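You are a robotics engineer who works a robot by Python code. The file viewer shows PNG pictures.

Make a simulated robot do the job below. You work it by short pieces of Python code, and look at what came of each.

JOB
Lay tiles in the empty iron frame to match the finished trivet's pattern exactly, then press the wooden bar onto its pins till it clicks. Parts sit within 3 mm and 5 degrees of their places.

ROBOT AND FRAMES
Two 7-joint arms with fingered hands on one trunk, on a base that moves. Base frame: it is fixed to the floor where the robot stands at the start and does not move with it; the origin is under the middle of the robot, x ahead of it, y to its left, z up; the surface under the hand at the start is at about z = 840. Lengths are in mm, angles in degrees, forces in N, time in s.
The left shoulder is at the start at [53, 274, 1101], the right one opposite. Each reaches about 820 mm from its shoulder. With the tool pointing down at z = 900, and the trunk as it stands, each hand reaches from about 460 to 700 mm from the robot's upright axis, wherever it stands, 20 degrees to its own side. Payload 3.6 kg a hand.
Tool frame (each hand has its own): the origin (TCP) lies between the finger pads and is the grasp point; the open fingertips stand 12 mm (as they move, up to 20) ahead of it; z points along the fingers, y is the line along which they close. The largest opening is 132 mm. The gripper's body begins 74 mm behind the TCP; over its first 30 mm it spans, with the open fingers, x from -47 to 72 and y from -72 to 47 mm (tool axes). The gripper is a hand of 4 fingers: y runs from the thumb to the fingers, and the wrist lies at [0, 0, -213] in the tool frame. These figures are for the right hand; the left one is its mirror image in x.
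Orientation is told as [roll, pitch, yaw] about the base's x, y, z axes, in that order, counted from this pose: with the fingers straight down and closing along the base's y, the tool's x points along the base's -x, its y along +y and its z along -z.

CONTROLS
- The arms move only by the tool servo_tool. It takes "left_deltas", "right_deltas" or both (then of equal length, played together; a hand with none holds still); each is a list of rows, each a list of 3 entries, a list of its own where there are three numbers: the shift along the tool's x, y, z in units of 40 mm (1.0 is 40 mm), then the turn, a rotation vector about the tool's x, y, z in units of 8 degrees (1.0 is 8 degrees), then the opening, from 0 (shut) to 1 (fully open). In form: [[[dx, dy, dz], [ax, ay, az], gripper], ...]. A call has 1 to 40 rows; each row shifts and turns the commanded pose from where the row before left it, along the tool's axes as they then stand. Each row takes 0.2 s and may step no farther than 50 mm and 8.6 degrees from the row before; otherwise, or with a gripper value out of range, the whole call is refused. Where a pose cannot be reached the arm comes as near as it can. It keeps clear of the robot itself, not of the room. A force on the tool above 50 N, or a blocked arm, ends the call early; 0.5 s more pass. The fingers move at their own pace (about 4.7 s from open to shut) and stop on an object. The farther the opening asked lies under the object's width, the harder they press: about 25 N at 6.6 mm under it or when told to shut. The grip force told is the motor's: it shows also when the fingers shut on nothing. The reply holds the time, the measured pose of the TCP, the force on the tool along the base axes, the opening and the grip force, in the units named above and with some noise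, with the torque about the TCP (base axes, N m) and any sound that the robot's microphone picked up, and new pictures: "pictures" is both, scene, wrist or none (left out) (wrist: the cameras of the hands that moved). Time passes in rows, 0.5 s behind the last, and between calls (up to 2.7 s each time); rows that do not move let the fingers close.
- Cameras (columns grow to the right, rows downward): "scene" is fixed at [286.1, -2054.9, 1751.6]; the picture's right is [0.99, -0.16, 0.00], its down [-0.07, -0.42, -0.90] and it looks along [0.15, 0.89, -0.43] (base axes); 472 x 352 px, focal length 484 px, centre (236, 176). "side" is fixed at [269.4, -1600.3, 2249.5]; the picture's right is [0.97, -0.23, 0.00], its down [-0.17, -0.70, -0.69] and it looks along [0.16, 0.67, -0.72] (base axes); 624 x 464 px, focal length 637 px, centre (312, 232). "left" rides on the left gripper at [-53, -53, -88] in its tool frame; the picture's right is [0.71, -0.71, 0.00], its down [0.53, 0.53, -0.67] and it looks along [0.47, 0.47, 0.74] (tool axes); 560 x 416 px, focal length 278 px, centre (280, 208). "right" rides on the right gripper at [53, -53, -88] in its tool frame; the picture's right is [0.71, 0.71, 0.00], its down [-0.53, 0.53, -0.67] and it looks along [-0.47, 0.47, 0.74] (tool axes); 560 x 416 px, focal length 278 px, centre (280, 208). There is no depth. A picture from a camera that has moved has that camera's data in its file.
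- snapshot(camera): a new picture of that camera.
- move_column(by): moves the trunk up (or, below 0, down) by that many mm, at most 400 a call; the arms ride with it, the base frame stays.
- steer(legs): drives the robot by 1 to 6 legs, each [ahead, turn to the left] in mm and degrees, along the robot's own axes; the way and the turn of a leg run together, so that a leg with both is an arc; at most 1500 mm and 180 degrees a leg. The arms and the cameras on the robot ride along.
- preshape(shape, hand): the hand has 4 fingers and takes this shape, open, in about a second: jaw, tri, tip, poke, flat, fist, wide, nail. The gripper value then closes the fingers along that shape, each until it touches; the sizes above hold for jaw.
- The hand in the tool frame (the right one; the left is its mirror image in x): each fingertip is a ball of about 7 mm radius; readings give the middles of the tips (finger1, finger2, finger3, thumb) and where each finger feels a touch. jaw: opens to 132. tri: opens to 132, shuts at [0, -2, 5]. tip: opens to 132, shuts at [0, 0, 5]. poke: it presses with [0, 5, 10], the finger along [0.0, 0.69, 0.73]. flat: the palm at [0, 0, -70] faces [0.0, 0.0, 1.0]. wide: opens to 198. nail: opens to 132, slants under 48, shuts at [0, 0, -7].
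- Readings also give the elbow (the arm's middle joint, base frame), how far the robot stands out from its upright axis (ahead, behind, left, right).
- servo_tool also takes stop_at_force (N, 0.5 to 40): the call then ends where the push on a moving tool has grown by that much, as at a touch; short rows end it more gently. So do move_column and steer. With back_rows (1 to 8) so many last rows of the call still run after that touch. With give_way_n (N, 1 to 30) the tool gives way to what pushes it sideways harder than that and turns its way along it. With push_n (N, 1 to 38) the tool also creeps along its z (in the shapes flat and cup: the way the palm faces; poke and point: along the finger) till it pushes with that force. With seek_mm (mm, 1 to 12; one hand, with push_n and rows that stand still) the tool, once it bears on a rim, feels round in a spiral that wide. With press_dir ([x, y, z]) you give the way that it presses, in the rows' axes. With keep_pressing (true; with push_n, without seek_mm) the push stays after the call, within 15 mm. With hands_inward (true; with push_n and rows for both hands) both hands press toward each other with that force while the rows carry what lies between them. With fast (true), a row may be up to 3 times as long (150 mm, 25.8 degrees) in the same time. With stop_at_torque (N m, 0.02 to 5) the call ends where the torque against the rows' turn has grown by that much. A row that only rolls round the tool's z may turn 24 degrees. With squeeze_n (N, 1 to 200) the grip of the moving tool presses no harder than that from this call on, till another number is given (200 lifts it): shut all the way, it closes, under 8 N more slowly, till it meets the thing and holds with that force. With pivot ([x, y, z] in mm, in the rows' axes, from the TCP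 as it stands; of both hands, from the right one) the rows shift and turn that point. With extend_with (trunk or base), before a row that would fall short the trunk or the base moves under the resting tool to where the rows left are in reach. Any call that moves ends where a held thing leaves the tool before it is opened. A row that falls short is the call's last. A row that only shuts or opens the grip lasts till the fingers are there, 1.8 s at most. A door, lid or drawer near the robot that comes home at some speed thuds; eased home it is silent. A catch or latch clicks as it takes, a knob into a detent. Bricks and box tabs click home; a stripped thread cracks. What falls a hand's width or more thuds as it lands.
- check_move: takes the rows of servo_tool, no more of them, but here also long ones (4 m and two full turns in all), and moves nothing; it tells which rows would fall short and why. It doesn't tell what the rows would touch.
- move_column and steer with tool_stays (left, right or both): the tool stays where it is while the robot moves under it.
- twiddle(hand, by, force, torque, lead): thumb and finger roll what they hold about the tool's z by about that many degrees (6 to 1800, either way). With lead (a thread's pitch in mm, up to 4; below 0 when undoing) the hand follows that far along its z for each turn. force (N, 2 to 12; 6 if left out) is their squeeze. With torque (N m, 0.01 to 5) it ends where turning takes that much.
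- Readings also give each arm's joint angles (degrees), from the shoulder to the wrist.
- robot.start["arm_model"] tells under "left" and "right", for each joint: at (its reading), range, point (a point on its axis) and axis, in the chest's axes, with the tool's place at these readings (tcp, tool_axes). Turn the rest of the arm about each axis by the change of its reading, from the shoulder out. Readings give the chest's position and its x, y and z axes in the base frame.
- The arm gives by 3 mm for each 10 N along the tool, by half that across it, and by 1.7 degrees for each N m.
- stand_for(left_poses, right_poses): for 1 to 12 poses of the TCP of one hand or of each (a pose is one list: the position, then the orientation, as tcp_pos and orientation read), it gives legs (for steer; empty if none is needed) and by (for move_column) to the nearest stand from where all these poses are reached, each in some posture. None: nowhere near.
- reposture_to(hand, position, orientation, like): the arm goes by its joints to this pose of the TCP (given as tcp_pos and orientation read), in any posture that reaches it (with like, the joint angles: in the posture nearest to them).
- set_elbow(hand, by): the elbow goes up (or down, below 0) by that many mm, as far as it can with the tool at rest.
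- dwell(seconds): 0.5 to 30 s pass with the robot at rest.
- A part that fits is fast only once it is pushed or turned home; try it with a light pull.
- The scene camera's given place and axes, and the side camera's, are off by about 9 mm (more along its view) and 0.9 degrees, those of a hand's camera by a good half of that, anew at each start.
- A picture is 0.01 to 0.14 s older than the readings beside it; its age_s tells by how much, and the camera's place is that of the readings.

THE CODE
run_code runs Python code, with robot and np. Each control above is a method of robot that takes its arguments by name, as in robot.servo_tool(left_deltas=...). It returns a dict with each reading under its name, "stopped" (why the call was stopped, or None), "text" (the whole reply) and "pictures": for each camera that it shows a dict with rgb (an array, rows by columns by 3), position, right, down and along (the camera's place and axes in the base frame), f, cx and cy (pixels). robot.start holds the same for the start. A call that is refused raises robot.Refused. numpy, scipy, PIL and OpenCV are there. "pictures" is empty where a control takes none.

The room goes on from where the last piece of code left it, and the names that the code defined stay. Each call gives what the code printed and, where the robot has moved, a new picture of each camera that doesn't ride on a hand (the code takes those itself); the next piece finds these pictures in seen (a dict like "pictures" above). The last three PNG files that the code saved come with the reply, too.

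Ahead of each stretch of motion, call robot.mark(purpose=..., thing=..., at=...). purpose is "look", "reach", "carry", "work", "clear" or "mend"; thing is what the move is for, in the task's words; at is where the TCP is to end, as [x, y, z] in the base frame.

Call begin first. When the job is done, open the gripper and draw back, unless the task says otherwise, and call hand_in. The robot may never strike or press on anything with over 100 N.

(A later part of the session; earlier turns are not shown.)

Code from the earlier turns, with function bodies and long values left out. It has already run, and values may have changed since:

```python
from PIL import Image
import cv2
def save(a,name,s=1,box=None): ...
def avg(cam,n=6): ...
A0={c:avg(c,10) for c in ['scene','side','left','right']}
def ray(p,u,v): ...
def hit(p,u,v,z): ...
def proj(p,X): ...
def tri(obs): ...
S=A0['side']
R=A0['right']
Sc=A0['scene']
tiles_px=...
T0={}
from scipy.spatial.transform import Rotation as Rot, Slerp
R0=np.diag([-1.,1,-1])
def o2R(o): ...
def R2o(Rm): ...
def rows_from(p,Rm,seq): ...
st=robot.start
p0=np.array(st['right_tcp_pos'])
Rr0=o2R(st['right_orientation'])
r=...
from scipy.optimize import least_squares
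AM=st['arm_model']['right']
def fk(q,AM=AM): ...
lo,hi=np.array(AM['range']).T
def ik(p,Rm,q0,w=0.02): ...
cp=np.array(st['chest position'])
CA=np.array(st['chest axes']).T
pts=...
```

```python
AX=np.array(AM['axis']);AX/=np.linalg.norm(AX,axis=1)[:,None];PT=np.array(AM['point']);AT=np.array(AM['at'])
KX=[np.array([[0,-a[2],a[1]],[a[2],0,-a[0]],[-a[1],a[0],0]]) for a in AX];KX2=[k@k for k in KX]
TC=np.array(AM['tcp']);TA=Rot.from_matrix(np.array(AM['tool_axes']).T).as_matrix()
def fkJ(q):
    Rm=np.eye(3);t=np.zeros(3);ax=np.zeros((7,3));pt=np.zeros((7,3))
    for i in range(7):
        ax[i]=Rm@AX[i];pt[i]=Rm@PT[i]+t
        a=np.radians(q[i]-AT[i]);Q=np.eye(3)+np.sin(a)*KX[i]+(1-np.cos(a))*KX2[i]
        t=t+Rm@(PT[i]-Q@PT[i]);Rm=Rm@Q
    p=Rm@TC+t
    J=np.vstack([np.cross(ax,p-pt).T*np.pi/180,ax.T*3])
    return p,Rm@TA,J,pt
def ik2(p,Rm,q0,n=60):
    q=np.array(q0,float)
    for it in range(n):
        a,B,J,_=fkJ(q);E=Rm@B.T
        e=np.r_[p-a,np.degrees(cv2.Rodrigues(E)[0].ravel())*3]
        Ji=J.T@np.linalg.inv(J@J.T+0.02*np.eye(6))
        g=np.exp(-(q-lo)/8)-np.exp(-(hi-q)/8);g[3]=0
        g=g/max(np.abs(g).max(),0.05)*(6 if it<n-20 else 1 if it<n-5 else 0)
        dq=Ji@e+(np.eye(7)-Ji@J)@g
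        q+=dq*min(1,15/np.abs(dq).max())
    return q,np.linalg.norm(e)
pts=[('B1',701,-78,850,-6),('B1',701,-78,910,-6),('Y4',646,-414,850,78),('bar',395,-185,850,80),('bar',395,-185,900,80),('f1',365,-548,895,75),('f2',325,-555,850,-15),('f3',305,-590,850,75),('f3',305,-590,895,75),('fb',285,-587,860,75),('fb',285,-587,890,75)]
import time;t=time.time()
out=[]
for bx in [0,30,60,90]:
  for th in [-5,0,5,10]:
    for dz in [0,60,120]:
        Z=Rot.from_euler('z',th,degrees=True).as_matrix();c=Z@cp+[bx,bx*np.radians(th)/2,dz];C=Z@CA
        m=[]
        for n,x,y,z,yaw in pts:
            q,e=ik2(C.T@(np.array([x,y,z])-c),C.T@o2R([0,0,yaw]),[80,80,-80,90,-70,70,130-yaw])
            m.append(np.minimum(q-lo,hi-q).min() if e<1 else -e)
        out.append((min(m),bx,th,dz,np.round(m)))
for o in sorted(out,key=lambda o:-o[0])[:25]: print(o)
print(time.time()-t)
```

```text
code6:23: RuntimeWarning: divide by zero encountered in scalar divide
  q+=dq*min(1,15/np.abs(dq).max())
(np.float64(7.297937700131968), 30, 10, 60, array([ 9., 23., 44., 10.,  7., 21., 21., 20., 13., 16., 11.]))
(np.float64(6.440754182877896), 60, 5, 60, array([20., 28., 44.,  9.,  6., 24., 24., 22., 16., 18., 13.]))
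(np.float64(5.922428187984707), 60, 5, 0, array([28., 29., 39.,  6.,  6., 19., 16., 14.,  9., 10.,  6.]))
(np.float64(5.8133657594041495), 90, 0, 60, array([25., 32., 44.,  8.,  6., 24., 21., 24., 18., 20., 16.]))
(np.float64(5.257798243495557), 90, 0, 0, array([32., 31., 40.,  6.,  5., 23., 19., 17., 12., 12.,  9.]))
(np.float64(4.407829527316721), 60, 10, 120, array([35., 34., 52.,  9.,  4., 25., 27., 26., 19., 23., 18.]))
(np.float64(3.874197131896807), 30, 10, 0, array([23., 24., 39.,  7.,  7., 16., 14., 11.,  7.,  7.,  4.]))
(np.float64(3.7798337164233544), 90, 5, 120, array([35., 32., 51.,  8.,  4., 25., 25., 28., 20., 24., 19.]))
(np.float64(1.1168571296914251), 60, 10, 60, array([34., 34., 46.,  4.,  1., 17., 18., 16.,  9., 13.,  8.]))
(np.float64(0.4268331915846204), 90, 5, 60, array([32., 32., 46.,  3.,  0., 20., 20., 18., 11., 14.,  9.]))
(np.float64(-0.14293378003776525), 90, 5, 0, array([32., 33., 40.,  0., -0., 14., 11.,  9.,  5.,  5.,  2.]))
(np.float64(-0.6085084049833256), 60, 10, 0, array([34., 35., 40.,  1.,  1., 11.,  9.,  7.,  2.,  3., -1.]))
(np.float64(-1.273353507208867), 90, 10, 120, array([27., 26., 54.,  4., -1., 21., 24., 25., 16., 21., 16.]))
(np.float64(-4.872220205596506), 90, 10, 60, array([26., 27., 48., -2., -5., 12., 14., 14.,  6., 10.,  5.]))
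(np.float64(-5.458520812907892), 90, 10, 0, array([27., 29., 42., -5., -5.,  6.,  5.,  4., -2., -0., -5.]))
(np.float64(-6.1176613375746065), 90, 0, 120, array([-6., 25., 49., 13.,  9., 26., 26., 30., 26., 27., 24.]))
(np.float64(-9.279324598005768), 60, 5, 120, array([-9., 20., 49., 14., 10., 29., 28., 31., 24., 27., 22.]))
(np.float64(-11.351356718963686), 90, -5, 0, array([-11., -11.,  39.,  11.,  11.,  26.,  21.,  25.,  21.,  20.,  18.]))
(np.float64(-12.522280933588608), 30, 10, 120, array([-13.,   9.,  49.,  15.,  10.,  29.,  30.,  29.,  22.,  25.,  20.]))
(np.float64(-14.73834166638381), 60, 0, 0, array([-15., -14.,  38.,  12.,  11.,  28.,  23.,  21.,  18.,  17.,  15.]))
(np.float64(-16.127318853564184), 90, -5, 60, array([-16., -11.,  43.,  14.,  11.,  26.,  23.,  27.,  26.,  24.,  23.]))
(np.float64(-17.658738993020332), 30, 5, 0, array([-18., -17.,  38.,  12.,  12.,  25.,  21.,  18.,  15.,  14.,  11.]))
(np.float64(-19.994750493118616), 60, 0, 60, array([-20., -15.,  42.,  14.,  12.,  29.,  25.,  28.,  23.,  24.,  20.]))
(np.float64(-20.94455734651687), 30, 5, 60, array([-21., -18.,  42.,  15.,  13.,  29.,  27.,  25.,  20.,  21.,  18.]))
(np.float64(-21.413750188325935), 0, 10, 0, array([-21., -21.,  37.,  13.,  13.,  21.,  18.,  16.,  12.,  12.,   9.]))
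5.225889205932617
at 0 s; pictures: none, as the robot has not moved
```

```python
print('red thing',hit(Sc,211,296,15),'green',hit(Sc,204,318,0),hit(Sc,204,318,80),'shelf',[hit(Sc,215,280,z) for z in (100,200,300)])
print('shelf side',[hit(S,50+668/3,200+600/3,z) for z in (100,200,300)])
print('base front',[hit(Sc,50+510/4,150+700/4,z) for z in (50,100,150)])
print('rod top',tri([(Sc,50+190/4,150+135/4),(S,50+182/3,200+125/3)]),'rod bottom',tri([(Sc,50+392/4,150+570/4),(S,50+408/3,200+410/3)]))
```

```text
red thing [493.77  65.87  15.  ] green [439.07 -85.38   0.  ] [ 432.08 -175.34   80.  ] shelf [array([520.86,  92.6 , 100.  ]), array([506.65, -37.43, 200.  ]), array([ 492.43, -167.45,  300.  ])]
shelf side [array([ 403.81, -408.7 ,  100.  ]), array([ 397.56, -464.14,  200.  ]), array([ 391.31, -519.57,  300.  ])]
base front [array([ 299.18, -170.44,   50.  ]), array([ 298.8 , -225.81,  100.  ]), array([ 298.41, -281.19,  150.  ])]
rod top (array([   5.42, -236.64,  889.94]), [np.float64(12.002499537534115), np.float64(12.002499537534076)]) rod bottom (array([ 150.74, -176.66,  274.84]), [np.float64(20.55986412548781), np.float64(20.55986412548779)])
at 0 s; pictures: none, as the robot has not moved
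```

```python
robot.mark(purpose='reach',thing='tiles',at=[437,-421,1222])
r=robot.steer(legs=[[80,2]]);print(r['text'])
r=robot.move_column(by=50);print(r['text'])
last=r
```

```text
t: 1.7
left_tcp_pos: [498.5, -22.0, 1117.6]
left_orientation: [-0.1, 0.0, 2.0]
left_contact_force: [0.2, 0.1, 0.1]
left_wrist_torque: [-0.02, 0.04, 0.01]
left_finger_gap: 131.9
left_grasp_force: 0.1
left_shape: jaw
left_fingertips: [[-73.0, -0.4, 5.4], [0.0, 72.5, 5.8], [73.5, -0.3, 5.2], [0.0, -73.3, 5.4]]
left_joint angles: [116.6, 20.3, -60.2, 67.6, -72.5, 109.4, -11.8]
left_elbow: [405.4, 234.2, 1229.6]
right_tcp_pos: [436.3, -420.5, 1172.5]
right_orientation: [0.0, 0.0, 2.0]
right_contact_force: [-0.3, 0.4, 0.8]
right_wrist_torque: [-0.02, 0.0, -0.01]
right_finger_gap: 131.6
right_grasp_force: 0.0
right_shape: jaw
right_fingertips: [[72.7, 0.5, 5.0], [0.1, 72.4, 5.0], [-71.6, 0.5, 5.7], [-0.3, -72.6, 5.0]]
right_joint angles: [141.9, 97.6, -103.0, 98.7, -58.0, 115.2, 121.3]
right_elbow: [208.5, -538.5, 1250.4]
trunk travel left (down, up): [-352.0, 324.0]
robot x, y, heading: [77.1, -0.3, 2.0]
stands out: [498.0, 253.0, 344.0, 617.0]
chest position: [94.3, 0.2, 1074.5]
chest axes: [[0.9974, 0.0347, -0.0627], [-0.0347, 0.9994, 0.0], [0.0626, 0.0022, 0.998]]
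t: 2.9
left_tcp_pos: [498.6, -21.5, 1166.8]
left_orientation: [-0.1, 0.1, 2.0]
left_contact_force: [-0.3, -0.3, 0.5]
left_wrist_torque: [0.01, -0.01, -0.01]
left_finger_gap: 131.9
left_grasp_force: 0.0
left_shape: jaw
left_fingertips: [[-73.0, -0.4, 5.4], [0.0, 72.5, 5.8], [73.5, -0.3, 5.2], [0.0, -73.3, 5.4]]
left_joint angles: [116.3, 20.1, -62.3, 66.2, -71.3, 108.2, -13.4]
left_elbow: [397.8, 232.2, 1283.4]
right_tcp_pos: [436.4, -421.8, 1221.4]
right_orientation: [-0.1, 0.0, 2.0]
right_contact_force: [-0.6, 0.4, 0.5]
right_wrist_torque: [0.0, 0.0, 0.04]
right_finger_gap: 131.6
right_grasp_force: 0.0
right_shape: jaw
right_fingertips: [[72.7, 0.5, 5.0], [0.1, 72.4, 5.0], [-71.6, 0.5, 5.7], [-0.3, -72.6, 5.0]]
right_joint angles: [136.1, 96.8, -98.8, 97.9, -58.4, 115.2, 121.2]
right_elbow: [211.4, -540.9, 1301.5]
trunk travel left (down, up): [-402.0, 274.0]
robot x, y, heading: [77.0, -0.3, 2.0]
stands out: [498.0, 250.0, 344.0, 616.0]
chest position: [88.3, 0.8, 1123.3]
chest axes: [[0.9987, 0.0343, -0.0385], [-0.0343, 0.9994, 0.0002], [0.0385, 0.0011, 0.9993]]
at 3 s; pictures: scene, side
```

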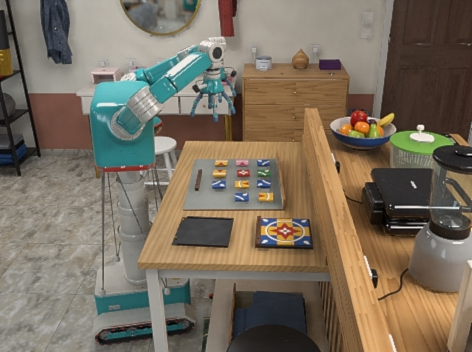

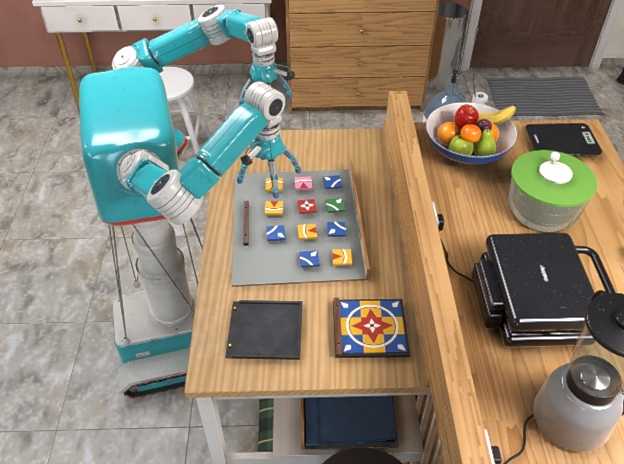

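```python
V=[]  # right camera views with the tool pose
def view(name,n=8):
    rs=[robot.snapshot(camera='right') for i in range(n)]
    L=[r['pictures']['right'] for r in rs]
    p=dict(L[0]);p['rgb']=np.mean([l['rgb'].astype(float) for l in L],0)
    for k in ['position','right','down','along']:
        p[k]=np.mean([np.array(l[k]) for l in L],0)
    p['sd']=np.std([l['position'] for l in L],0)
    p['name']=name;p['read']=last;p['snap']=rs[-1]['text']
    V.append(p);return p
v=view('stand');print(v['snap'],v['sd'],v['position'])
save(v['rgb'],'a.png',2)
p0=np.array(last['right_tcp_pos']);Rr0=o2R(last['right_orientation'])
pl=np.array(last['left_tcp_pos']);Rl=o2R(last['left_orientation'])
for k,xy,yaw in [('B4',T0['B4'][0][:2],82),('Y4',T0['Y4'][0][:2],78),('B3',T0['B3'][0][:2],-10),('B1',T0['B1'][0][:2],-6),('Y1',T0['Y1'][0][:2],78),('bar',(395,-185),80)]:
    seq=[([547,-398,950],o2R([0,0,82]),0.6),([430,-560,900],o2R([0,0,75]),0.6),([*xy,910],o2R([0,0,yaw]),0.6),([*xy,850],o2R([0,0,yaw]),0.6),([*xy,900],o2R([0,0,yaw]),0.6),([285,-587,900],o2R([0,0,yaw]),0.6),([285,-587,850],o2R([0,0,yaw]),0.6)]
    r=robot.check_move(right_deltas=rows_from(p0,Rr0,seq),left_deltas=rows_from(pl,Rl,[([500,230,1150],Rl,1)]*len(seq)))
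    print(yaw,k,xy,r['text'].split('\n')[0])
```

```text
taken [0. 0. 0.] [ 384.9 -476.2 1309.4]
82 B4 [ 547.35 -397.61] every row is in reach
78 Y4 [ 646.41 -414.03] every row is in reach
-10 B3 [ 658.26 -295.16] every row is in reach
-6 B1 [700.95 -77.97] every row is in reach
78 Y1 [506.19 -46.04] every row is in reach
80 bar (395, -185) right hand would fall short: row 6 (row 6: joint 3, 4 at its end (1 is at the shoulder); short by 325.0 mm and 0.0 degrees; another posture of the arm reaches the last pose; with extend_with the robot looks for a place from which the rows are in reach)
at 3 s; pictures: scene, side, a.png
```

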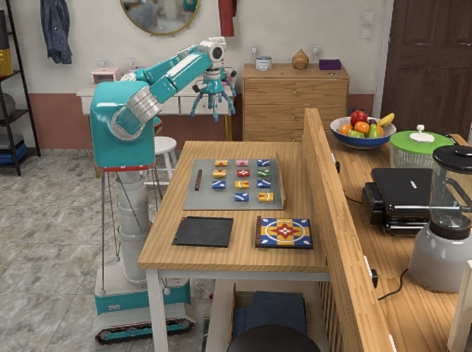

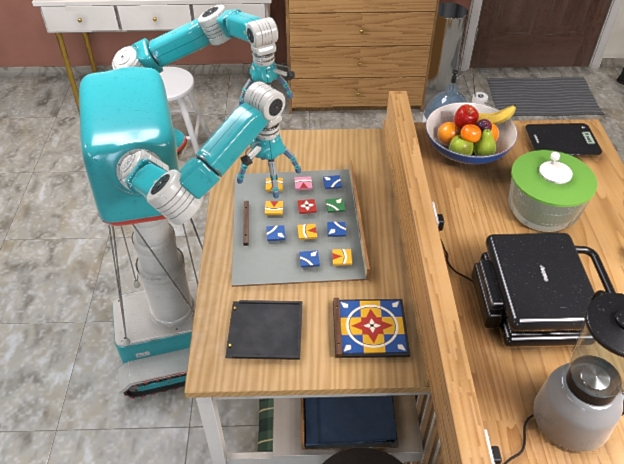

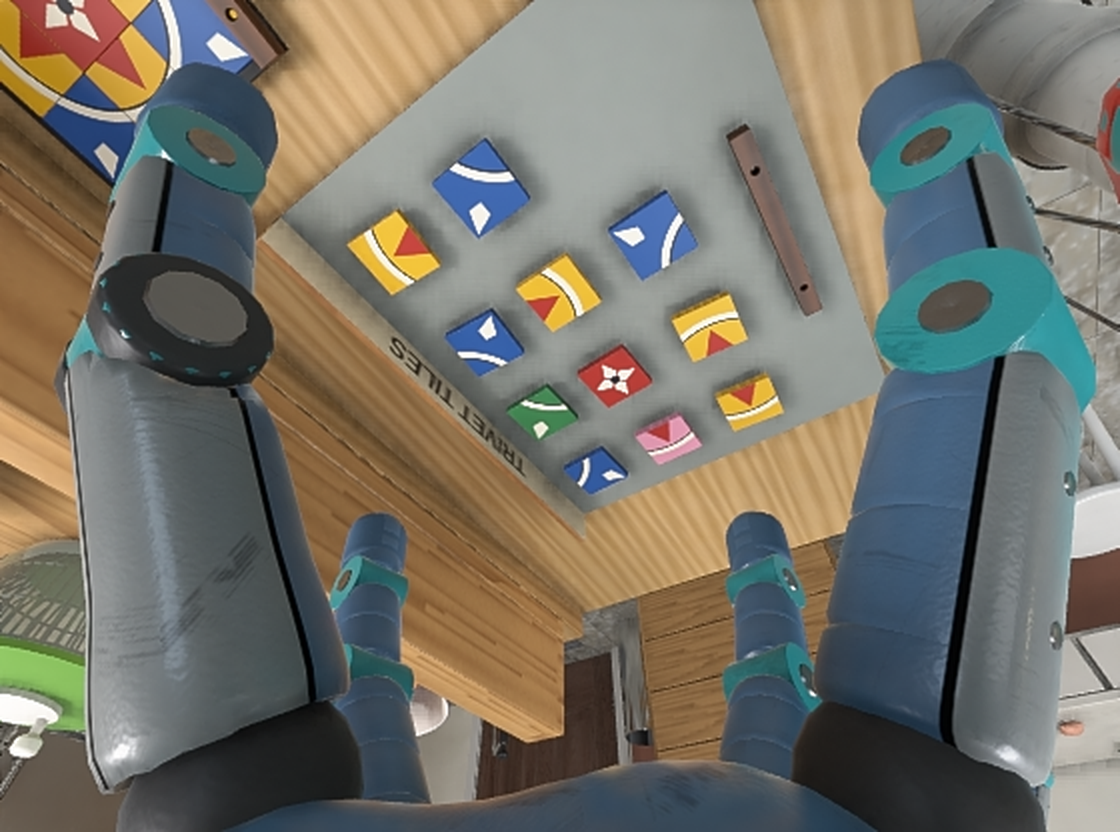

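```python
ca=0.744;sa=np.sqrt(1-ca*ca);h=np.sqrt(.5)
CT=np.array([[h,h,0],[-ca*h,ca*h,-sa],[-sa*h,sa*h,ca]]).T
CO=np.array([53.03,-53.03,-88.3])
def tool_of(p):
    Cb=Rot.from_matrix(np.array([p['right'],p['down'],p['along']]).T).as_matrix()
    Rm=Cb@CT.T
    return np.array(p['position'])-Rm@CO,Rm
def pose(): return tool_of(robot.snapshot(camera='right')['pictures']['right'])
for p in (A0['right'],V[0]):
    a,B=tool_of(p);print(a,R2o(B))
def path(p0,Ra,g0,wps,step=40,rstep=7,blend=25,nmin=1):
    """wps: list of (pos,R,g); rounded corners, eased ends"""
    Pp=[np.array(p0,float)]+[np.array(w[0],float) for w in wps];Rs=[Ra]+[w[1] for w in wps];G=[g0]+[w[2] for w in wps]
    rv=[Rot.from_matrix(r@Ra.T).as_rotvec(degrees=True) for r in Rs]
    X=[np.r_[p,r,g] for p,r,g in zip(Pp,rv,G)]
    D=[X[0]]
    for i in range(1,len(X)-1):
        la=np.linalg.norm(Pp[i]-Pp[i-1]);lb=np.linalg.norm(Pp[i+1]-Pp[i])
        a=X[i]+(X[i-1]-X[i])*min(.5,blend/max(la,1e-6));b=X[i]+(X[i+1]-X[i])*min(.5,blend/max(lb,1e-6))
        for s in np.linspace(0,1,9): D.append((1-s)**2*a+2*s*(1-s)*X[i]+s*s*b)
    D.append(X[-1]);D=np.array(D);d=np.diff(D,axis=0)
    c=np.r_[0,np.cumsum(np.maximum(np.maximum(np.linalg.norm(d[:,:3],axis=1)/step,np.linalg.norm(d[:,3:6],axis=1)/rstep),1e-6))]
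    n=nmin
    while True:
        w=np.minimum(1,np.minimum(np.arange(1,n+1),np.arange(n,0,-1))*0.3)
        if w.sum()>=c[-1]: break
        n+=1
    s=np.cumsum(w)/w.sum()*c[-1]
    Y=np.array([np.interp(s,c,D[:,j]) for j in range(7)]).T
    return [(y[:3],Rot.from_rotvec(y[3:6],degrees=True).as_matrix()@Ra,float(np.clip(y[6],0,1))) for y in Y]
def brief(r):
    a,B=pose()
    print('t',r['t'],'stop',r['stopped'],'| tcp',a,R2o(B),'| read',r['right_tcp_pos'],r['right_orientation'],'F',r['right_contact_force'],'T',r['right_wrist_torque'],'gap',r['right_finger_gap'],'grip',r['right_grasp_force'])
    skip=('t:','left_','right_tcp','right_orient','right_contact_force:','right_wrist_torque:','right_finger_gap','right_grasp','right_shape','right_elbow','trunk','robot x','stands','chest')
    for l in r['text'].split('\n'):
        if not l.startswith(skip): print('    ',l)
robot.mark(purpose='reach',thing='blue corner tile',at=[547,-398,850])
last=robot.preshape(shape='tip',hand='right');brief(last)
p0,Ra=pose()
seq=path(p0,Ra,1,[([520,-403,1010],o2R([0,0,62]),0.7)])
n=len(seq);w=np.minimum(1,np.minimum(np.arange(1,n+1),np.arange(n,0,-1))*0.3);s=np.cumsum(w)/w.sum()
lseq=[(pl+(np.array([500,230,1150])-pl)*si,Rl,1) for si in s]
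last=robot.servo_tool(right_deltas=rows_from(p0,Ra,seq),left_deltas=rows_from(pl,Rl,lseq));gcur=0.7
brief(last)
v=view('way1');save(v['rgb'],'a.png',2)
```

```text
[ 340.58 -433.62 1172.88] [-0.09  0.04 -0.12]
[ 435.88 -421.32 1221.02] [0.08 0.17 1.9 ]
t 3.8 stop None | tcp [ 435.56 -421.41 1220.07] [0.04 0.06 1.99] | read [436.4, -421.7, 1222.7] [-0.1, 0.0, 2.0] F [0.2, 0.2, 0.2] T [-0.01, 0.0, -0.01] gap 131.7 grip 0.3
     right_fingertips: [[95.3, 0.2, -8.6], [0.1, 72.4, 5.0], [-95.5, 0.1, -7.7], [-0.3, -72.6, 5.0]]
     right_joint angles: [136.2, 96.7, -98.8, 97.9, -58.4, 115.2, 121.2]
t 7.1 stop None | tcp [ 520.13 -401.74 1013.45] [-0.01  0.05 61.7 ] | read [520.0, -402.7, 1013.9] [0.2, 0.1, 61.7] F [-0.1, 0.0, 0.5] T [-0.02, 0.0, 0.0] gap 92.6 grip 0.1
     right_fingertips: [[92.5, 0.7, -6.2], [0.7, 52.2, 5.1], [-90.7, -0.1, -5.1], [-0.2, -53.4, 4.7]]
     right_joint angles: [110.9, 89.9, -106.9, 105.2, -69.7, 80.7, 61.2]
     left joints allow a turn about the tool's z of: [150.0, -230.0]
     right joints allow a turn about the tool's z of: [110.0, -230.0]
at 7 s; pictures: scene, side, a.png
```

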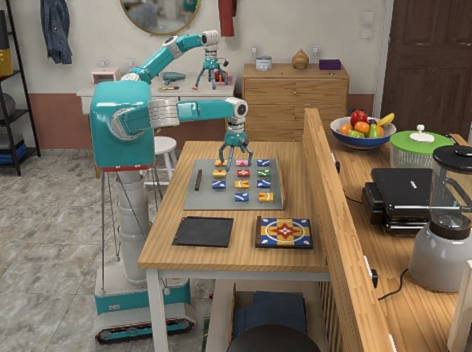

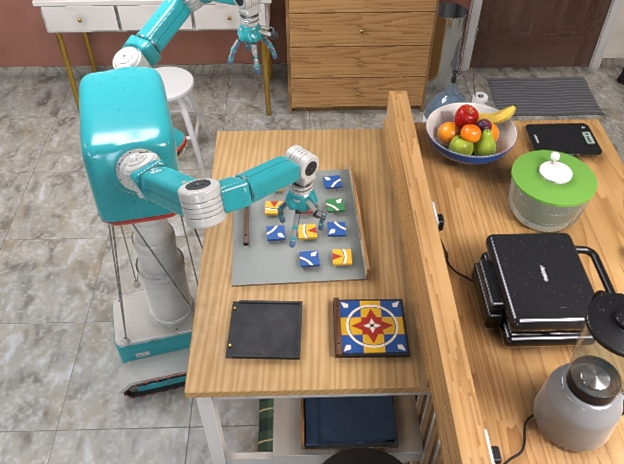

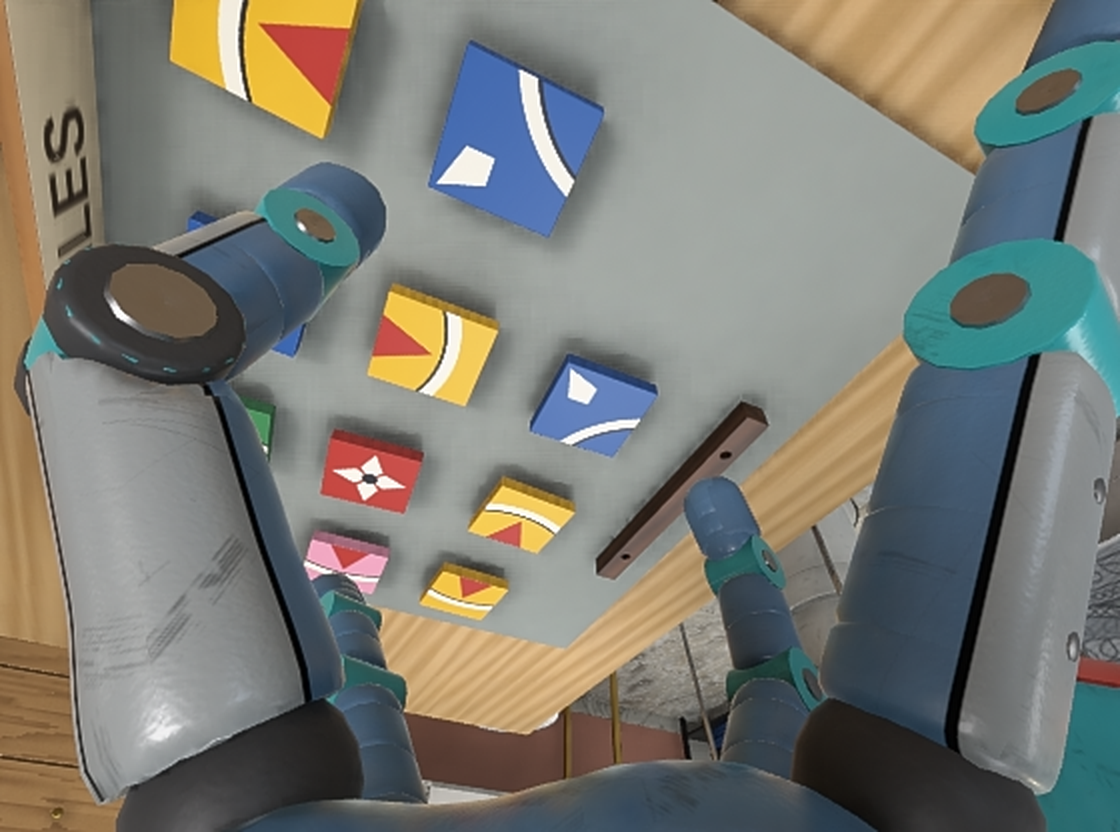

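```python
from scipy.ndimage import map_coordinates, gaussian_filter
A0['right']['read']=st;A0['right']['name']='start'
if V[0]['name']!='start': V.insert(0,A0['right'])
def meas_pose(p):
    a,B=tool_of(p);r=p['read']
    return (a+np.array(r['right_tcp_pos']))/2,Rot.from_matrix([B,o2R(r['right_orientation'])]).mean().as_matrix()
for p in V: p['tp']=meas_pose(p)
mount=np.zeros(8) # dpos(tool), drot(cam, deg), df, k1
def cam_from(tp,mount,d=np.zeros(6)):
    a=tp[0]+d[:3];B=Rot.from_rotvec(d[3:],degrees=True).as_matrix()@tp[1]
    return a+B@(CO+mount[:3]),B@CT@Rot.from_rotvec(mount[3:6],degrees=True).as_matrix(),278.1+mount[6],mount[7]
def prj(cam,X):
    Y=(np.asarray(X,float)-cam[0])@cam[1];xy=Y[...,:2]/Y[...,2:]
    return xy*(1+cam[3]*(xy**2).sum(-1,keepdims=True))*cam[2]+[279.5,207.5]
def unprj(cam,uv):
    xd=(np.array(uv,float)-[279.5,207.5])/cam[2];xy=xd.copy()
    for i in range(6): xy=xd/(1+cam[3]*(xy**2).sum())
    d=cam[1]@np.r_[xy,1];return d/np.linalg.norm(d)
def hitc(cam,uv,z):
    d=unprj(cam,uv);return cam[0]+d*(z-cam[0][2])/d[2]
# hand-picked top corners for a first fit
c2=lambda L:[(u/2-.5,v/2-.5) for u,v in L]
obs={}
for k,c in tiles_px.items(): obs[(0,k)]=[(130+u/4-.5,100+v/4-.5) for u,v in c]
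obs[(1,'B4')]=c2([(432,184),(487,141),(530,201),(478,238)]);obs[(1,'Y4')]=c2([(347,248),(394,213),(440,267),(393,296)]);obs[(1,'B2')]=c2([(608,229),(666,194),(698,248),(645,280)]);obs[(1,'R')]=c2([(577,374),(623,349),(652,383),(608,407)])
obs[(2,'B4')]=c2([(470,43),(603,112),(549,237),(428,186)]);obs[(2,'Y3')]=c2([(392,292),(498,330),(467,407),(367,375)]);obs[(2,'B2')]=c2([(566,360),(657,394),(614,457),(529,428)]);obs[(2,'R')]=c2([(332,440),(422,459),(406,514),(319,500)]);obs[(2,'Y2')]=c2([(502,485),(575,516),(538,554),(468,526)])
names=list(T0)
SQ=np.array([[1,-1],[-1,-1],[-1,1],[1,1]])*.5
def rz(a):
    a=np.radians(a);return np.array([[np.cos(a),-np.sin(a),0],[np.sin(a),np.cos(a),0],[0,0,1]])
def corners(t,size,z): return np.c_[SQ*size,np.zeros(4)]@rz(t[2]).T+[t[0],t[1],z]
MP=np.array([3,3,3,.5,.5,.5,1,.01]);VP=np.array([.45,.45,.55,.07,.07,.07])
def f(x):
    m=x[:8];size,z=x[8:10];T=x[10:37].reshape(9,3);D=x[37:].reshape(-1,6)
    cams=[cam_from(p['tp'],m,d) for p,d in zip(V,D)]
    r=[(prj(cams[i],corners(T[names.index(k)],size,z))-c).ravel()/.4 for (i,k),c in obs.items()]
    return np.concatenate(r+[m/MP,(D/VP).ravel()])
x0=np.r_[mount,56,852,np.array([[*T0[k][0][:2],T0[k][1]] for k in names]).ravel(),np.zeros(6*len(V))]
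s=least_squares(f,x0);x=s.x;sd=np.sqrt(np.diag(np.linalg.inv(s.jac.T@s.jac)))
print(np.sqrt(np.mean(s.fun**2)));print(x[:10],x[7]);print(sd[:10]);print(np.c_[x[10:37].reshape(9,3),sd[10:37].reshape(9,3)]);print(x[37:].reshape(-1,6))
mount=x[:8].copy();size,ztop=x[8:10];TT={k:t for k,t in zip(names,x[10:37].reshape(9,3))}
for p,d in zip(V,x[37:].reshape(-1,6)): p['d']=d
save(V[2]['rgb'],'a.png',5,(150,120,400,320))
```

```text
1.3421451678030643
[ -2.06   0.37   0.     0.38  -0.01   0.12   0.55   0.01  54.26 863.8 ] 0.007683924137300956
[1.49 1.48 3.   0.14 0.25 0.28 0.86 0.01 0.3  3.44]
[[ 539.99 -401.05   -7.72    1.11    1.1     0.4 ]
 [ 635.36 -416.59  -10.94    1.39    1.55    0.52]
 [ 464.77 -277.85   -7.24    0.95    0.94    0.44]
 [ 557.82 -292.81   -7.36    1.02    1.15    0.46]
 [ 646.1  -302.51  -10.46    1.43    1.59    0.76]
 [ 479.79 -169.86  -13.52    1.28    1.32    0.53]
 [ 581.28 -185.55   -4.49    1.35    1.45    0.48]
 [ 499.63  -62.76  -11.55    1.91    1.97    0.82]
 [ 686.34  -94.06   -6.35    2.31    2.29    0.94]]
[[ 0.04  0.02  0.19 -0.02 -0.05  0.05]
 [-0.01 -0.06 -0.09  0.01 -0.01  0.01]
 [-0.03  0.04 -0.11 -0.06  0.04 -0.06]]
at 7 s; pictures: a.png
```

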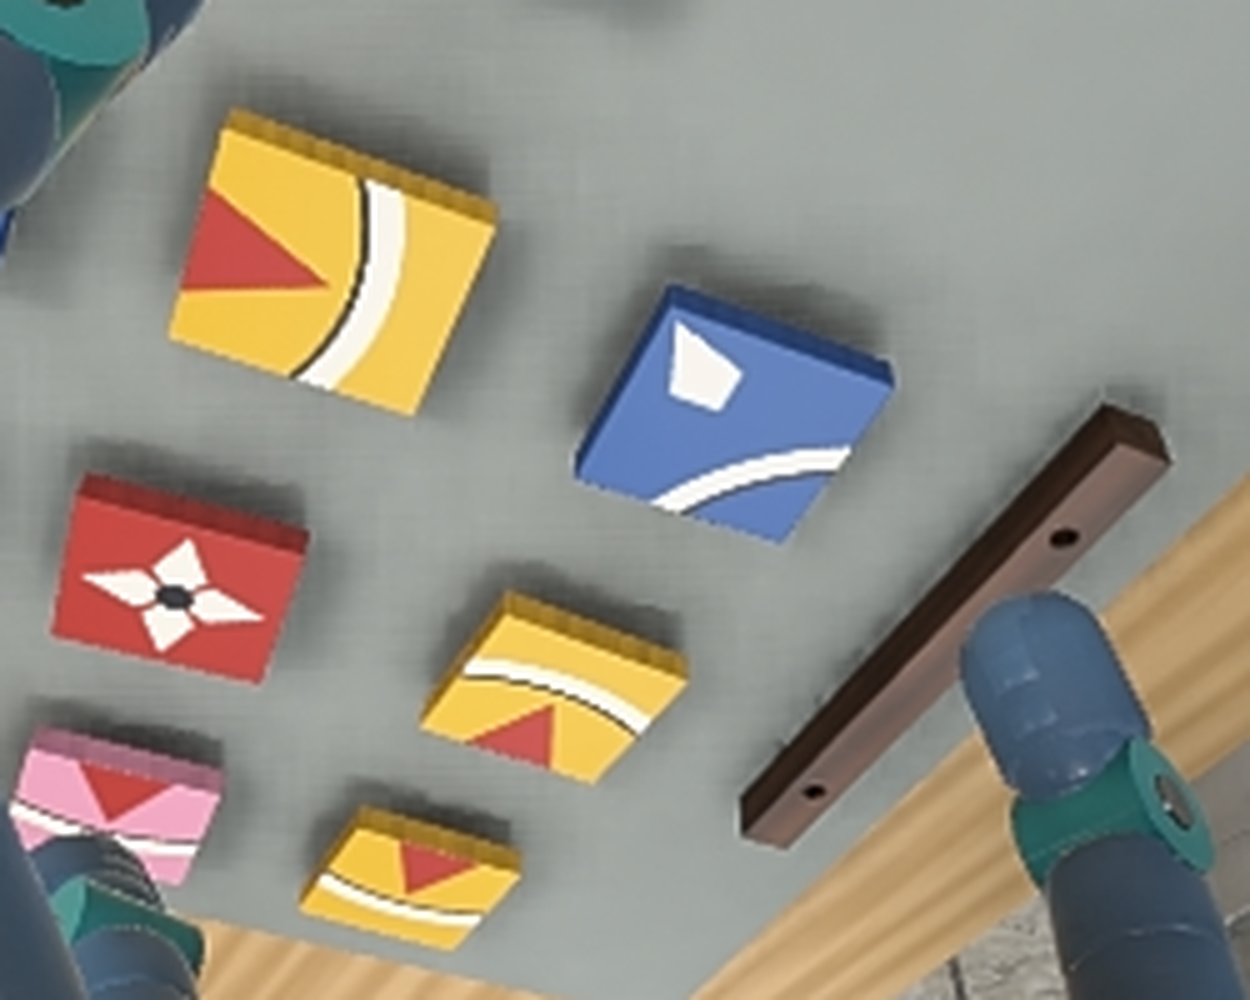

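```python
def now_pose():
    a,B=pose()
    return (a+np.array(last['right_tcp_pos']))/2,Rot.from_matrix([B,o2R(last['right_orientation'])]).mean().as_matrix()
est=now_pose();LOG=[]
def play(seq,quiet=False,trust=0.35,**kw):
    global est,last,gcur
    last=robot.servo_tool(right_deltas=rows_from(est[0],est[1],seq),**kw)
    m=now_pose();tg=seq[-1];gcur=tg[2]
    e=m[0]-tg[0];er=Rot.from_matrix(m[1]@tg[1].T).as_rotvec(degrees=True)
    LOG.append((tg,m,last))
    if last['stopped'] or np.linalg.norm(e)>6 or 'push_n' in kw: est=m
    else: est=(tg[0]+trust*e,Rot.from_rotvec(trust*er,degrees=True).as_matrix()@tg[1])
    if not quiet or last['stopped']: brief(last)
    print('   rows',len(seq),'off target',e,er,'F',last['right_contact_force'],'gap',last['right_finger_gap'],'grip',last['right_grasp_force'])
    return last
def go(wps,step=40,rstep=7,blend=25,nmin=1,**kw):
    return play(path(est[0],est[1],gcur,wps,step,rstep,blend,nmin),**kw)
def look(name,n=6):
    v=view(name,n);v['tp']=meas_pose(v);v['est']=est;v['d']=np.zeros(6);return v
t=TT['B4']
robot.mark(purpose='reach',thing='blue corner tile',at=[t[0],t[1],864])
go([([t[0],t[1],902],o2R([0,0,90+t[2]]),0.54)])
v=look('preB4');save(v['rgb'],'a.png',2)
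```

```text
t 8.8 stop None | tcp [ 539.12 -400.58  902.35] [ 0.07  0.24 82.66] | read [539.4, -400.6, 901.8] [0.0, 0.1, 82.6] F [0.1, 0.6, 0.1] T [0.03, -0.01, 0.03] gap 71.1 grip 0.0
     right_fingertips: [[96.5, -0.6, -9.9], [0.2, 42.1, 5.1], [-95.7, 0.4, -11.0], [0.6, -42.1, 5.0]]
     right_joint angles: [96.3, 82.8, -108.1, 102.3, -76.6, 66.0, 41.7]
     right joints allow a turn about the tool's z of: [130.0, -210.0]
   rows 6 off target [-0.73  0.46  0.07] [-0.16  0.06  0.35] F [0.1, 0.6, 0.1] gap 71.1 grip 0.0
at 9 s; pictures: scene, side, a.png
```

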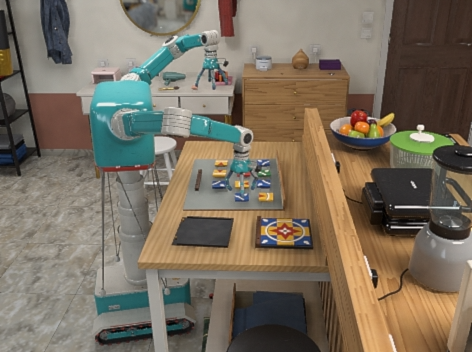

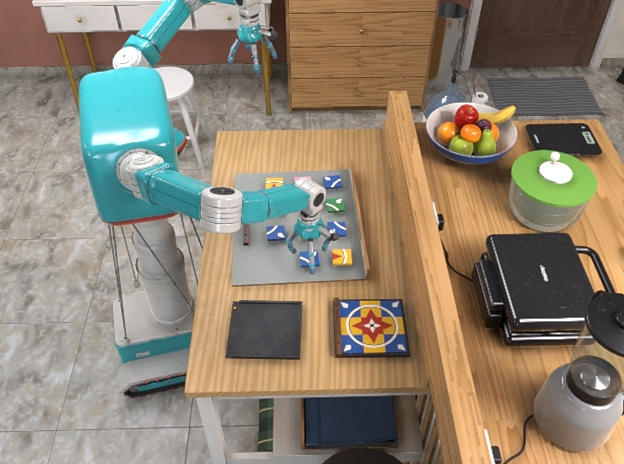

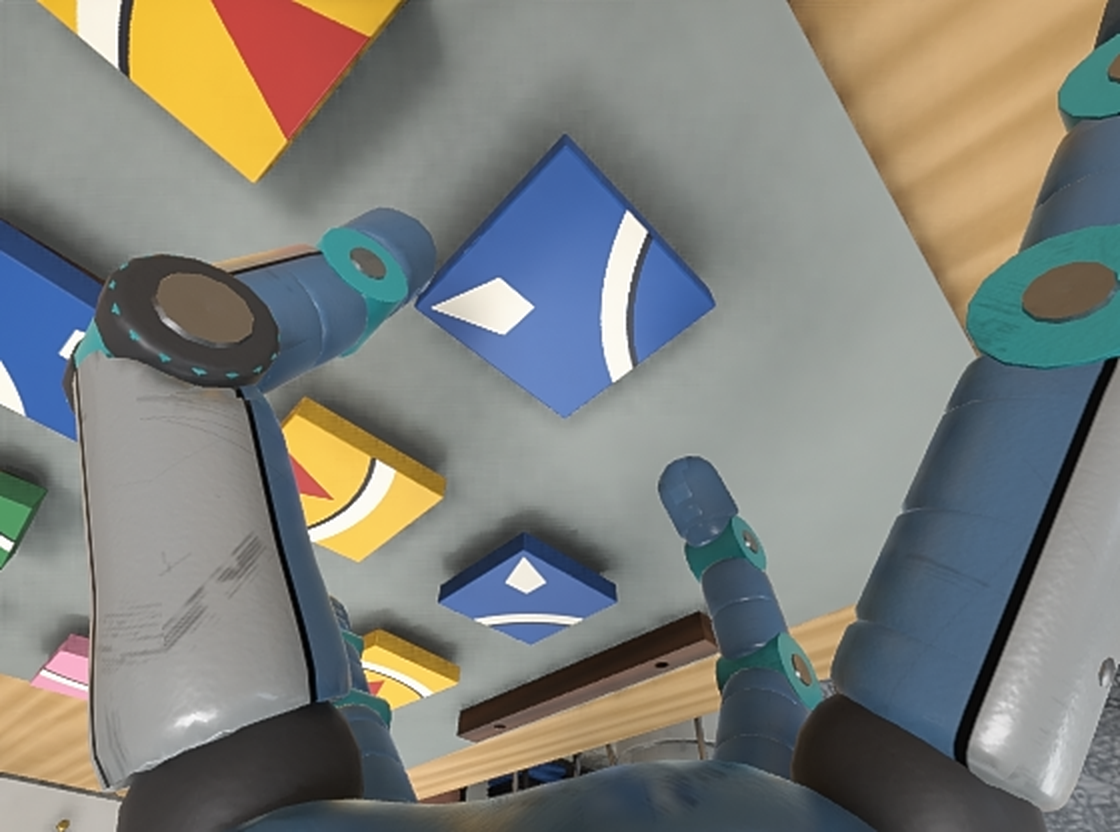

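```python
from PIL import ImageDraw
def overlay(p,name,lines=(),pts=(),s=2,box=(0,0,560,416),gain=1):
    im=Image.fromarray(np.clip(p['rgb']*gain,0,255).astype(np.uint8)).crop(box);im=im.resize((int(im.width*s),int(im.height*s)),Image.LANCZOS);d=ImageDraw.Draw(im)
    tf=lambda q:((q[0]+.5-box[0])*s,(q[1]+.5-box[1])*s)
    for l in lines: d.line([tf(q) for q in l],fill=(0,255,0),width=1)
    for q in pts:
        a,b=tf(q);d.ellipse([a-1,b-1,a+1,b+1],fill=(255,0,255))
    im.save(name)
def toolcam(m=None): return cam_from((np.zeros(3),np.eye(3)),mount if m is None else m)
def sphere_outline(cam,c,r):
    d=np.array(c)-cam[0];L=np.linalg.norm(d);d/=L;a=np.cross(d,[0.3,0.5,0.1]);a/=np.linalg.norm(a);b=np.cross(d,a)
    th=np.linspace(0,2*np.pi,49);rr=r/np.sqrt(1-(r/L)**2)
    return prj(cam,c+rr*(np.outer(np.cos(th),a)+np.outer(np.sin(th),b)))
for i,n in [(1,'a.png'),(3,'b.png')]:
    p=V[i]
    overlay(p,n,[sphere_outline(toolcam(),np.array(c),7) for c in p['read']['right_fingertips']],s=2.6 if i==1 else 5,box=(40,10,520,320) if i==1 else (150,55,400,290))
```

```text
at 9 s; pictures: a.png, b.png
```

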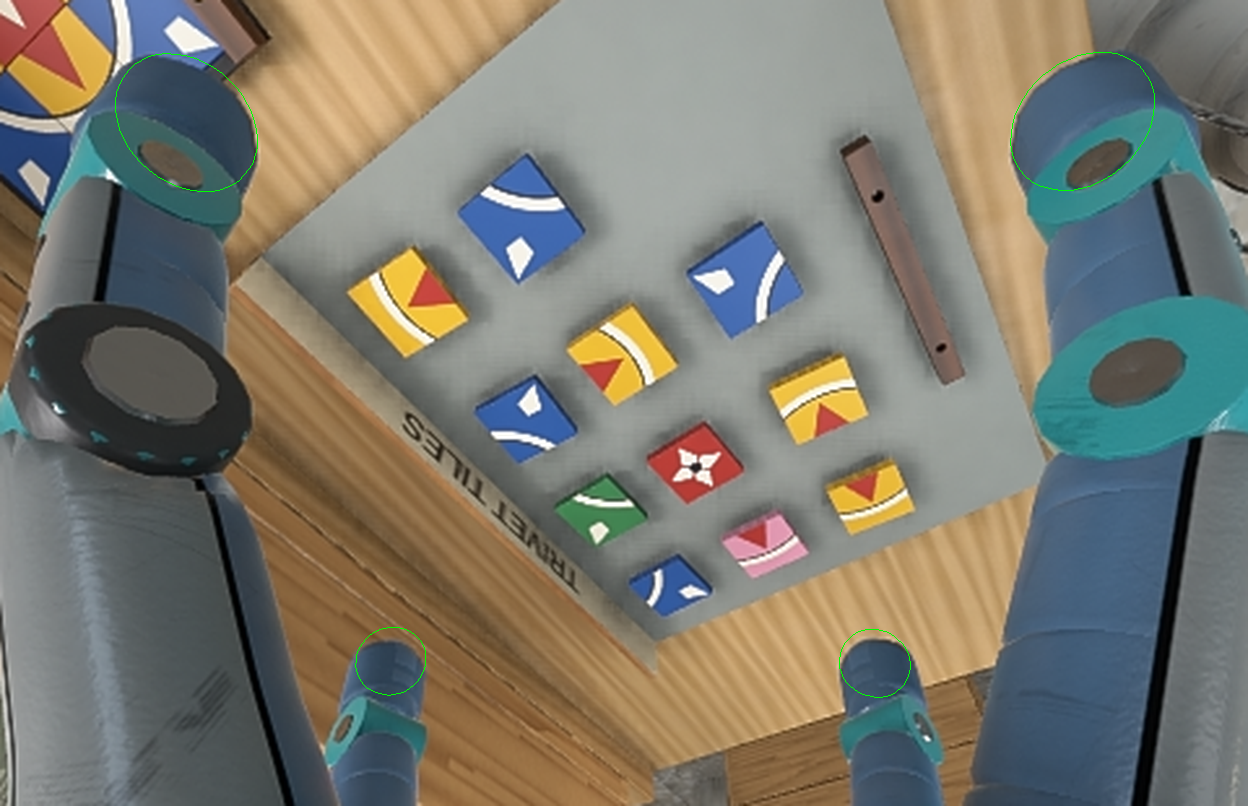

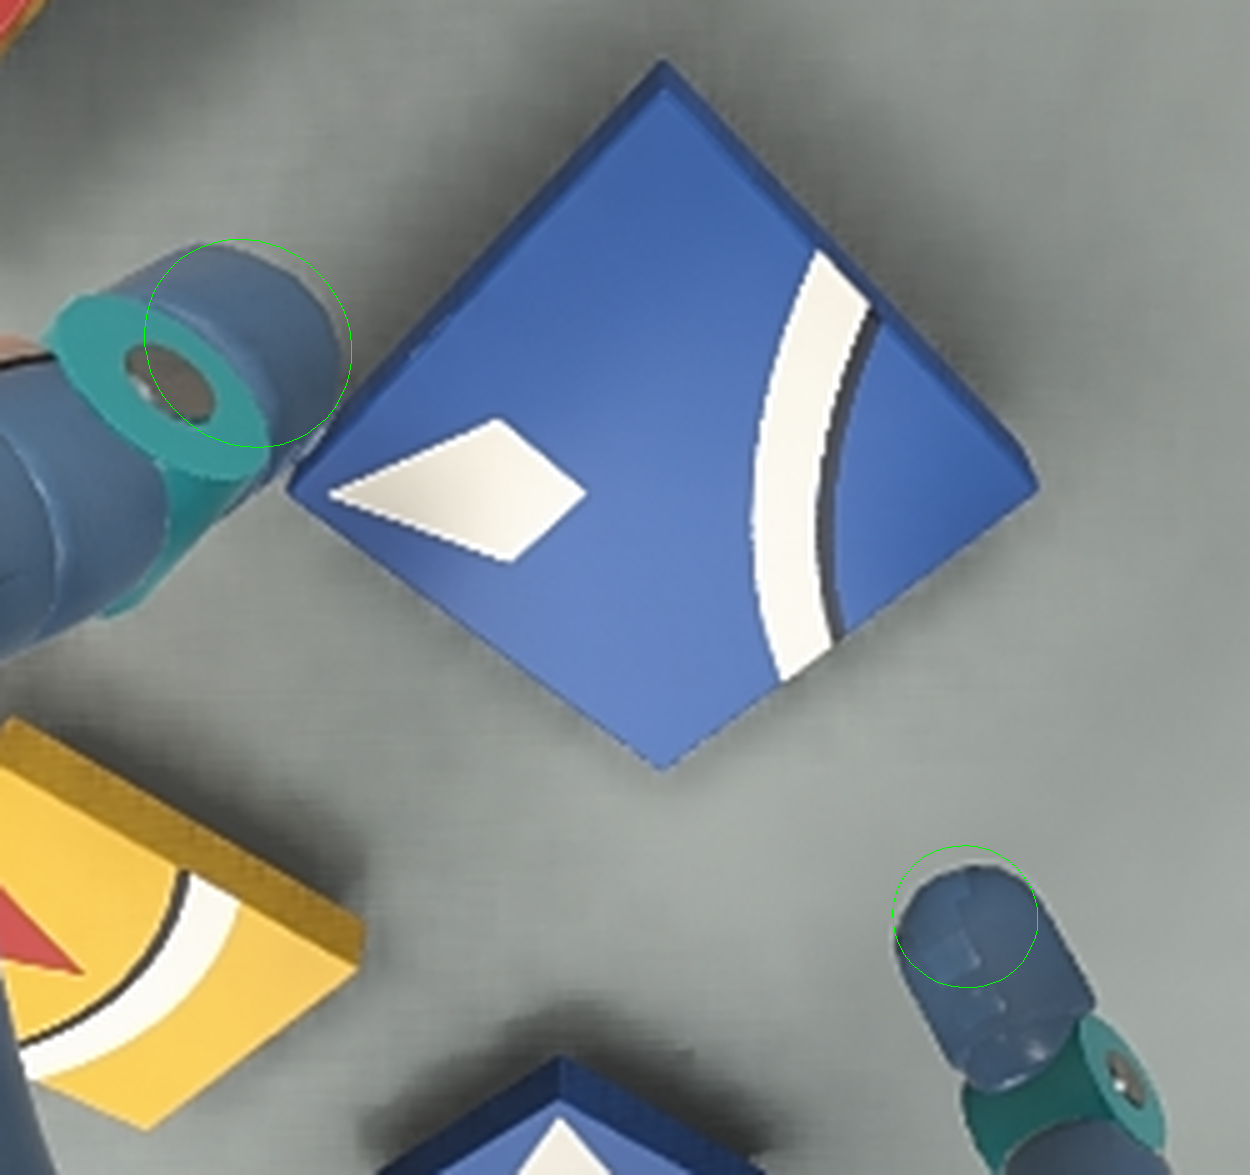

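```python
def samp(img,uv):
    uv=np.asarray(uv)
    return np.stack([map_coordinates(img[...,c],[uv[...,1],uv[...,0]],order=1,mode='nearest') for c in range(3)],-1)
def handmask(p):
    m=np.zeros((416,560),np.uint8);cam=toolcam()
    for tip in p['read']['right_fingertips']:
        tip=np.array(tip);r=np.hypot(*tip[:2]);e=np.r_[tip[:2]/r,0]
        kn=e*(53+max(0,r-72)*.55)+[0,0,-38];ba=e*33+[0,0,-95]
        for a,b,r1,r2 in [(tip,kn,9.5,15),(kn,ba,15,15)]:
            for s in np.linspace(0,1,8):
                c=a+(b-a)*s
                if ((c-cam[0])@cam[1])[2]>20: cv2.fillPoly(m,[np.clip(sphere_outline(cam,c,r1+(r2-r1)*s),-3000,3000).astype(np.int32)],1)
    m[378:]=1
    return m
def edge_find(p,uv,nrm,rng,chan=None,sign=0,thr=5):
    """subpixel edge along the normal"""
    ts=np.arange(-rng-1,rng+1.01,.25);tg=np.array([-nrm[1],nrm[0]])
    pr=np.mean([samp(p['rgb'],uv+np.outer(ts,nrm)+tg*o) for o in (-1.5,-.75,0,.75,1.5)],0)
    if chan is not None: pr=chan(pr)
    g=pr[4:]-pr[:-4];tt=ts[2:-2]
    g=np.linalg.norm(g,axis=1) if g.ndim==2 else (g*sign if sign else np.abs(g))
    i=np.argmax(g)
    if i<2 or i>len(g)-3 or g[i]<thr: return None
    a=i
    while a>0 and g[a-1]>.4*g[i]: a-=1
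    b=i
    while b<len(g)-1 and g[b+1]>.4*g[i]: b+=1
    w=g[a:b+1]-.4*g[i]
    return uv+nrm*(w@tt[a:b+1])/w.sum()
chroma=lambda pr:pr-pr.mean(-1,keepdims=True)
def inview(p,uv,mg=5):
    if 'mask' not in p: p['mask']=handmask(p)
    return mg<uv[0]<559-mg and mg<uv[1]<415-mg and not p['mask'][int(round(uv[1])),int(round(uv[0]))]
def seg_obs(p,cam,a,b,rng,sp=4,**kw):
    """returns [(s,uv,normal)] along the 3D segment a-b"""
    if min(((a-cam[0])@cam[1])[2],((b-cam[0])@cam[1])[2])<25: return []
    ua,ub=prj(cam,a),prj(cam,b);L=np.linalg.norm(ub-ua)
    if L<8: return []
    tg=(ub-ua)/L;nrm=np.array([-tg[1],tg[0]]);out=[]
    for s in np.linspace(3.5/L,1-3.5/L,min(60,max(2,int(L/sp)))):
        uv=prj(cam,a+(b-a)*s)
        if not inview(p,uv): continue
        e=edge_find(p,uv,nrm,rng,**kw)
        if e is not None: out.append((s,e,nrm))
    return out
def tile_obs(p,cam,Rt,c,size,th,rng):
    """Rt,c: tile axes and centre of top. returns local unit pts, uv, normals"""
    out=[];sc=np.array([size,size,th])
    for i in range(4):
        a=np.r_[SQ[i],0];b=np.r_[SQ[(i+1)%4],0];W=lambda q:c+Rt@(q*sc)
        n=Rt@(a+b);vis=n@(cam[0]-W((a+b)/2))>0;dz=np.array([0,0,-1.])
        wid=np.linalg.norm(prj(cam,W((a+b)/2))-prj(cam,W((a+b)/2+dz)))
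        if vis: a=a+dz;b=b+dz
        for s,e,nr in seg_obs(p,cam,W(a),W(b),rng,chan=chroma,thr=8): out.append((a+(b-a)*s,e,nr))
    return [np.array(z) for z in zip(*out)] if len(out)>3 else None
tipobs=[]
for vi,fi,angs in [(1,0,(170,270)),(1,3,(300,370)),(1,1,(180,320)),(1,2,(220,360)),(2,3,(265,385)),(2,1,(300,330)),(3,3,(260,370)),(3,1,(155,325))]:
    p=V[vi];c=np.array(p['read']['right_fingertips'][fi]);g=p['read']['right_finger_gap']/2+6.6
    c=np.array([[g,0,5],[0,g,5],[-g,0,5],[0,-g,5]])[fi]
    m=mount.copy();m[2]=2.5;cam=toolcam(m);o=sphere_outline(cam,c,7);cu=o[:-1].mean(0)
    for q in o[:-1]:
        an=np.degrees(np.arctan2(*(q-cu)[::-1]))%360
        if angs[0]<an<angs[1] or angs[0]<an+360<angs[1]:
            e=edge_find(p,q,(q-cu)/np.linalg.norm(q-cu),3)
            if e is not None: tipobs.append((c,e))
def tipres(m,rad):
    cam=toolcam(m);return np.array([np.linalg.norm(np.cross(c-cam[0],unprj(cam,e)))-rad for c,e in tipobs])
thick=9.;rad=7.
def BA(views,rngs=(4,2.5,2)):
    global mount,size,ztop,thick,rad
    for rng in rngs:
        O=[]
        for i,p in enumerate(views):
            cam=cam_from(p['tp'],mount,p['d'])
            for j,k in enumerate(names):
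                if k in p.get('gone',()): continue
                t=TT[k];o=tile_obs(p,cam,rz(t[2]),np.array([t[0],t[1],ztop]),size,thick,rng)
                if o: O.append((i,j,o))
        def f(x):
            m=x[:8];sz,z,th,ra=x[8:12];T=x[12:39].reshape(9,3);D=x[40:].reshape(-1,6)
            cams=[cam_from(p['tp'],m,d) for p,d in zip(views,D)]
            r=[(((prj(cams[i],(o[0]*[sz,sz,th])@rz(T[j,2]).T+[T[j,0],T[j,1],z])-o[1])*o[2]).sum(1)+x[39])/.4 for i,j,o in O]
            r=np.concatenate(r);r=np.sign(r)*np.sqrt(np.log1p(r*r))
            return np.concatenate([r,tipres(m,ra)/1.5,m/MP,(D/VP).ravel(),[x[39]/.2]])
        x0=np.r_[mount,size,ztop,thick,rad,np.array([TT[k] for k in names]).ravel(),0,np.array([p['d'] for p in views]).ravel()]
        s=least_squares(f,x0,x_scale='jac',max_nfev=40);x=s.x
        mount=x[:8].copy();size,ztop,thick,rad=x[8:12]
        for k,t in zip(names,x[12:39].reshape(9,3)): TT[k]=t
        for p,d in zip(views,x[40:].reshape(-1,6)): p['d']=d
    sd=np.sqrt(np.diag(np.linalg.inv(s.jac.T@s.jac)))
    print('n',len(s.fun),'rms',np.sqrt(np.mean(s.fun**2)),'bias',x[39]);print(x[:12],x[7]);print(sd[:12]);print(np.c_[x[12:39].reshape(9,3),sd[12:39].reshape(9,3)]);print(x[40:].reshape(-1,6));print('tips',tipres(mount,rad).std())
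    return O
O=BA(V)
p=V[3];cam=cam_from(p['tp'],mount,p['d'])
overlay(p,'a.png',[prj(cam,corners(TT[k],size,ztop)[[0,1,2,3,0]]) for k in names]+[sphere_outline(toolcam(),np.array(c),rad) for c in p['read']['right_fingertips']],[e for i,j,o in O if i==3 for e in o[1]],s=2.5)
```

```text
n 1013 rms 0.5160596633985722 bias 0.4214702990466696
[ -1.32  -0.62   2.76   0.17  -0.02   0.09   0.99  -0.    54.85 863.23   8.84   7.5 ] -0.001622615911607482
[0.44 0.38 0.83 0.06 0.11 0.12 0.63 0.   0.18 0.98 0.18 0.39]
[[ 540.3  -401.15   -7.49    0.38    0.44    0.18]
 [ 634.36 -416.73  -12.27    0.49    0.57    0.18]
 [ 464.4  -277.6    -7.46    0.55    0.56    0.27]
 [ 557.91 -293.11   -7.45    0.48    0.55    0.28]
 [ 647.53 -302.26  -12.01    0.63    0.67    0.61]
 [ 479.08 -169.92  -13.43    0.75    0.83    0.43]
 [ 581.49 -185.47   -5.12    0.71    0.81    0.55]
 [ 500.    -61.87  -12.38    1.      1.21    0.66]
 [ 687.1   -92.64   -6.14    1.12    1.25    1.22]]
[[-0.28  0.14 -0.21 -0.02  0.01  0.05]
 [-0.29  0.21 -0.67 -0.03  0.04  0.05]
 [-0.39 -0.04  0.41  0.03 -0.05 -0.03]
 [ 0.95 -0.32  0.48  0.01  0.08 -0.04]]
tips 0.41315886622698084
at 9 s; pictures: a.png
```

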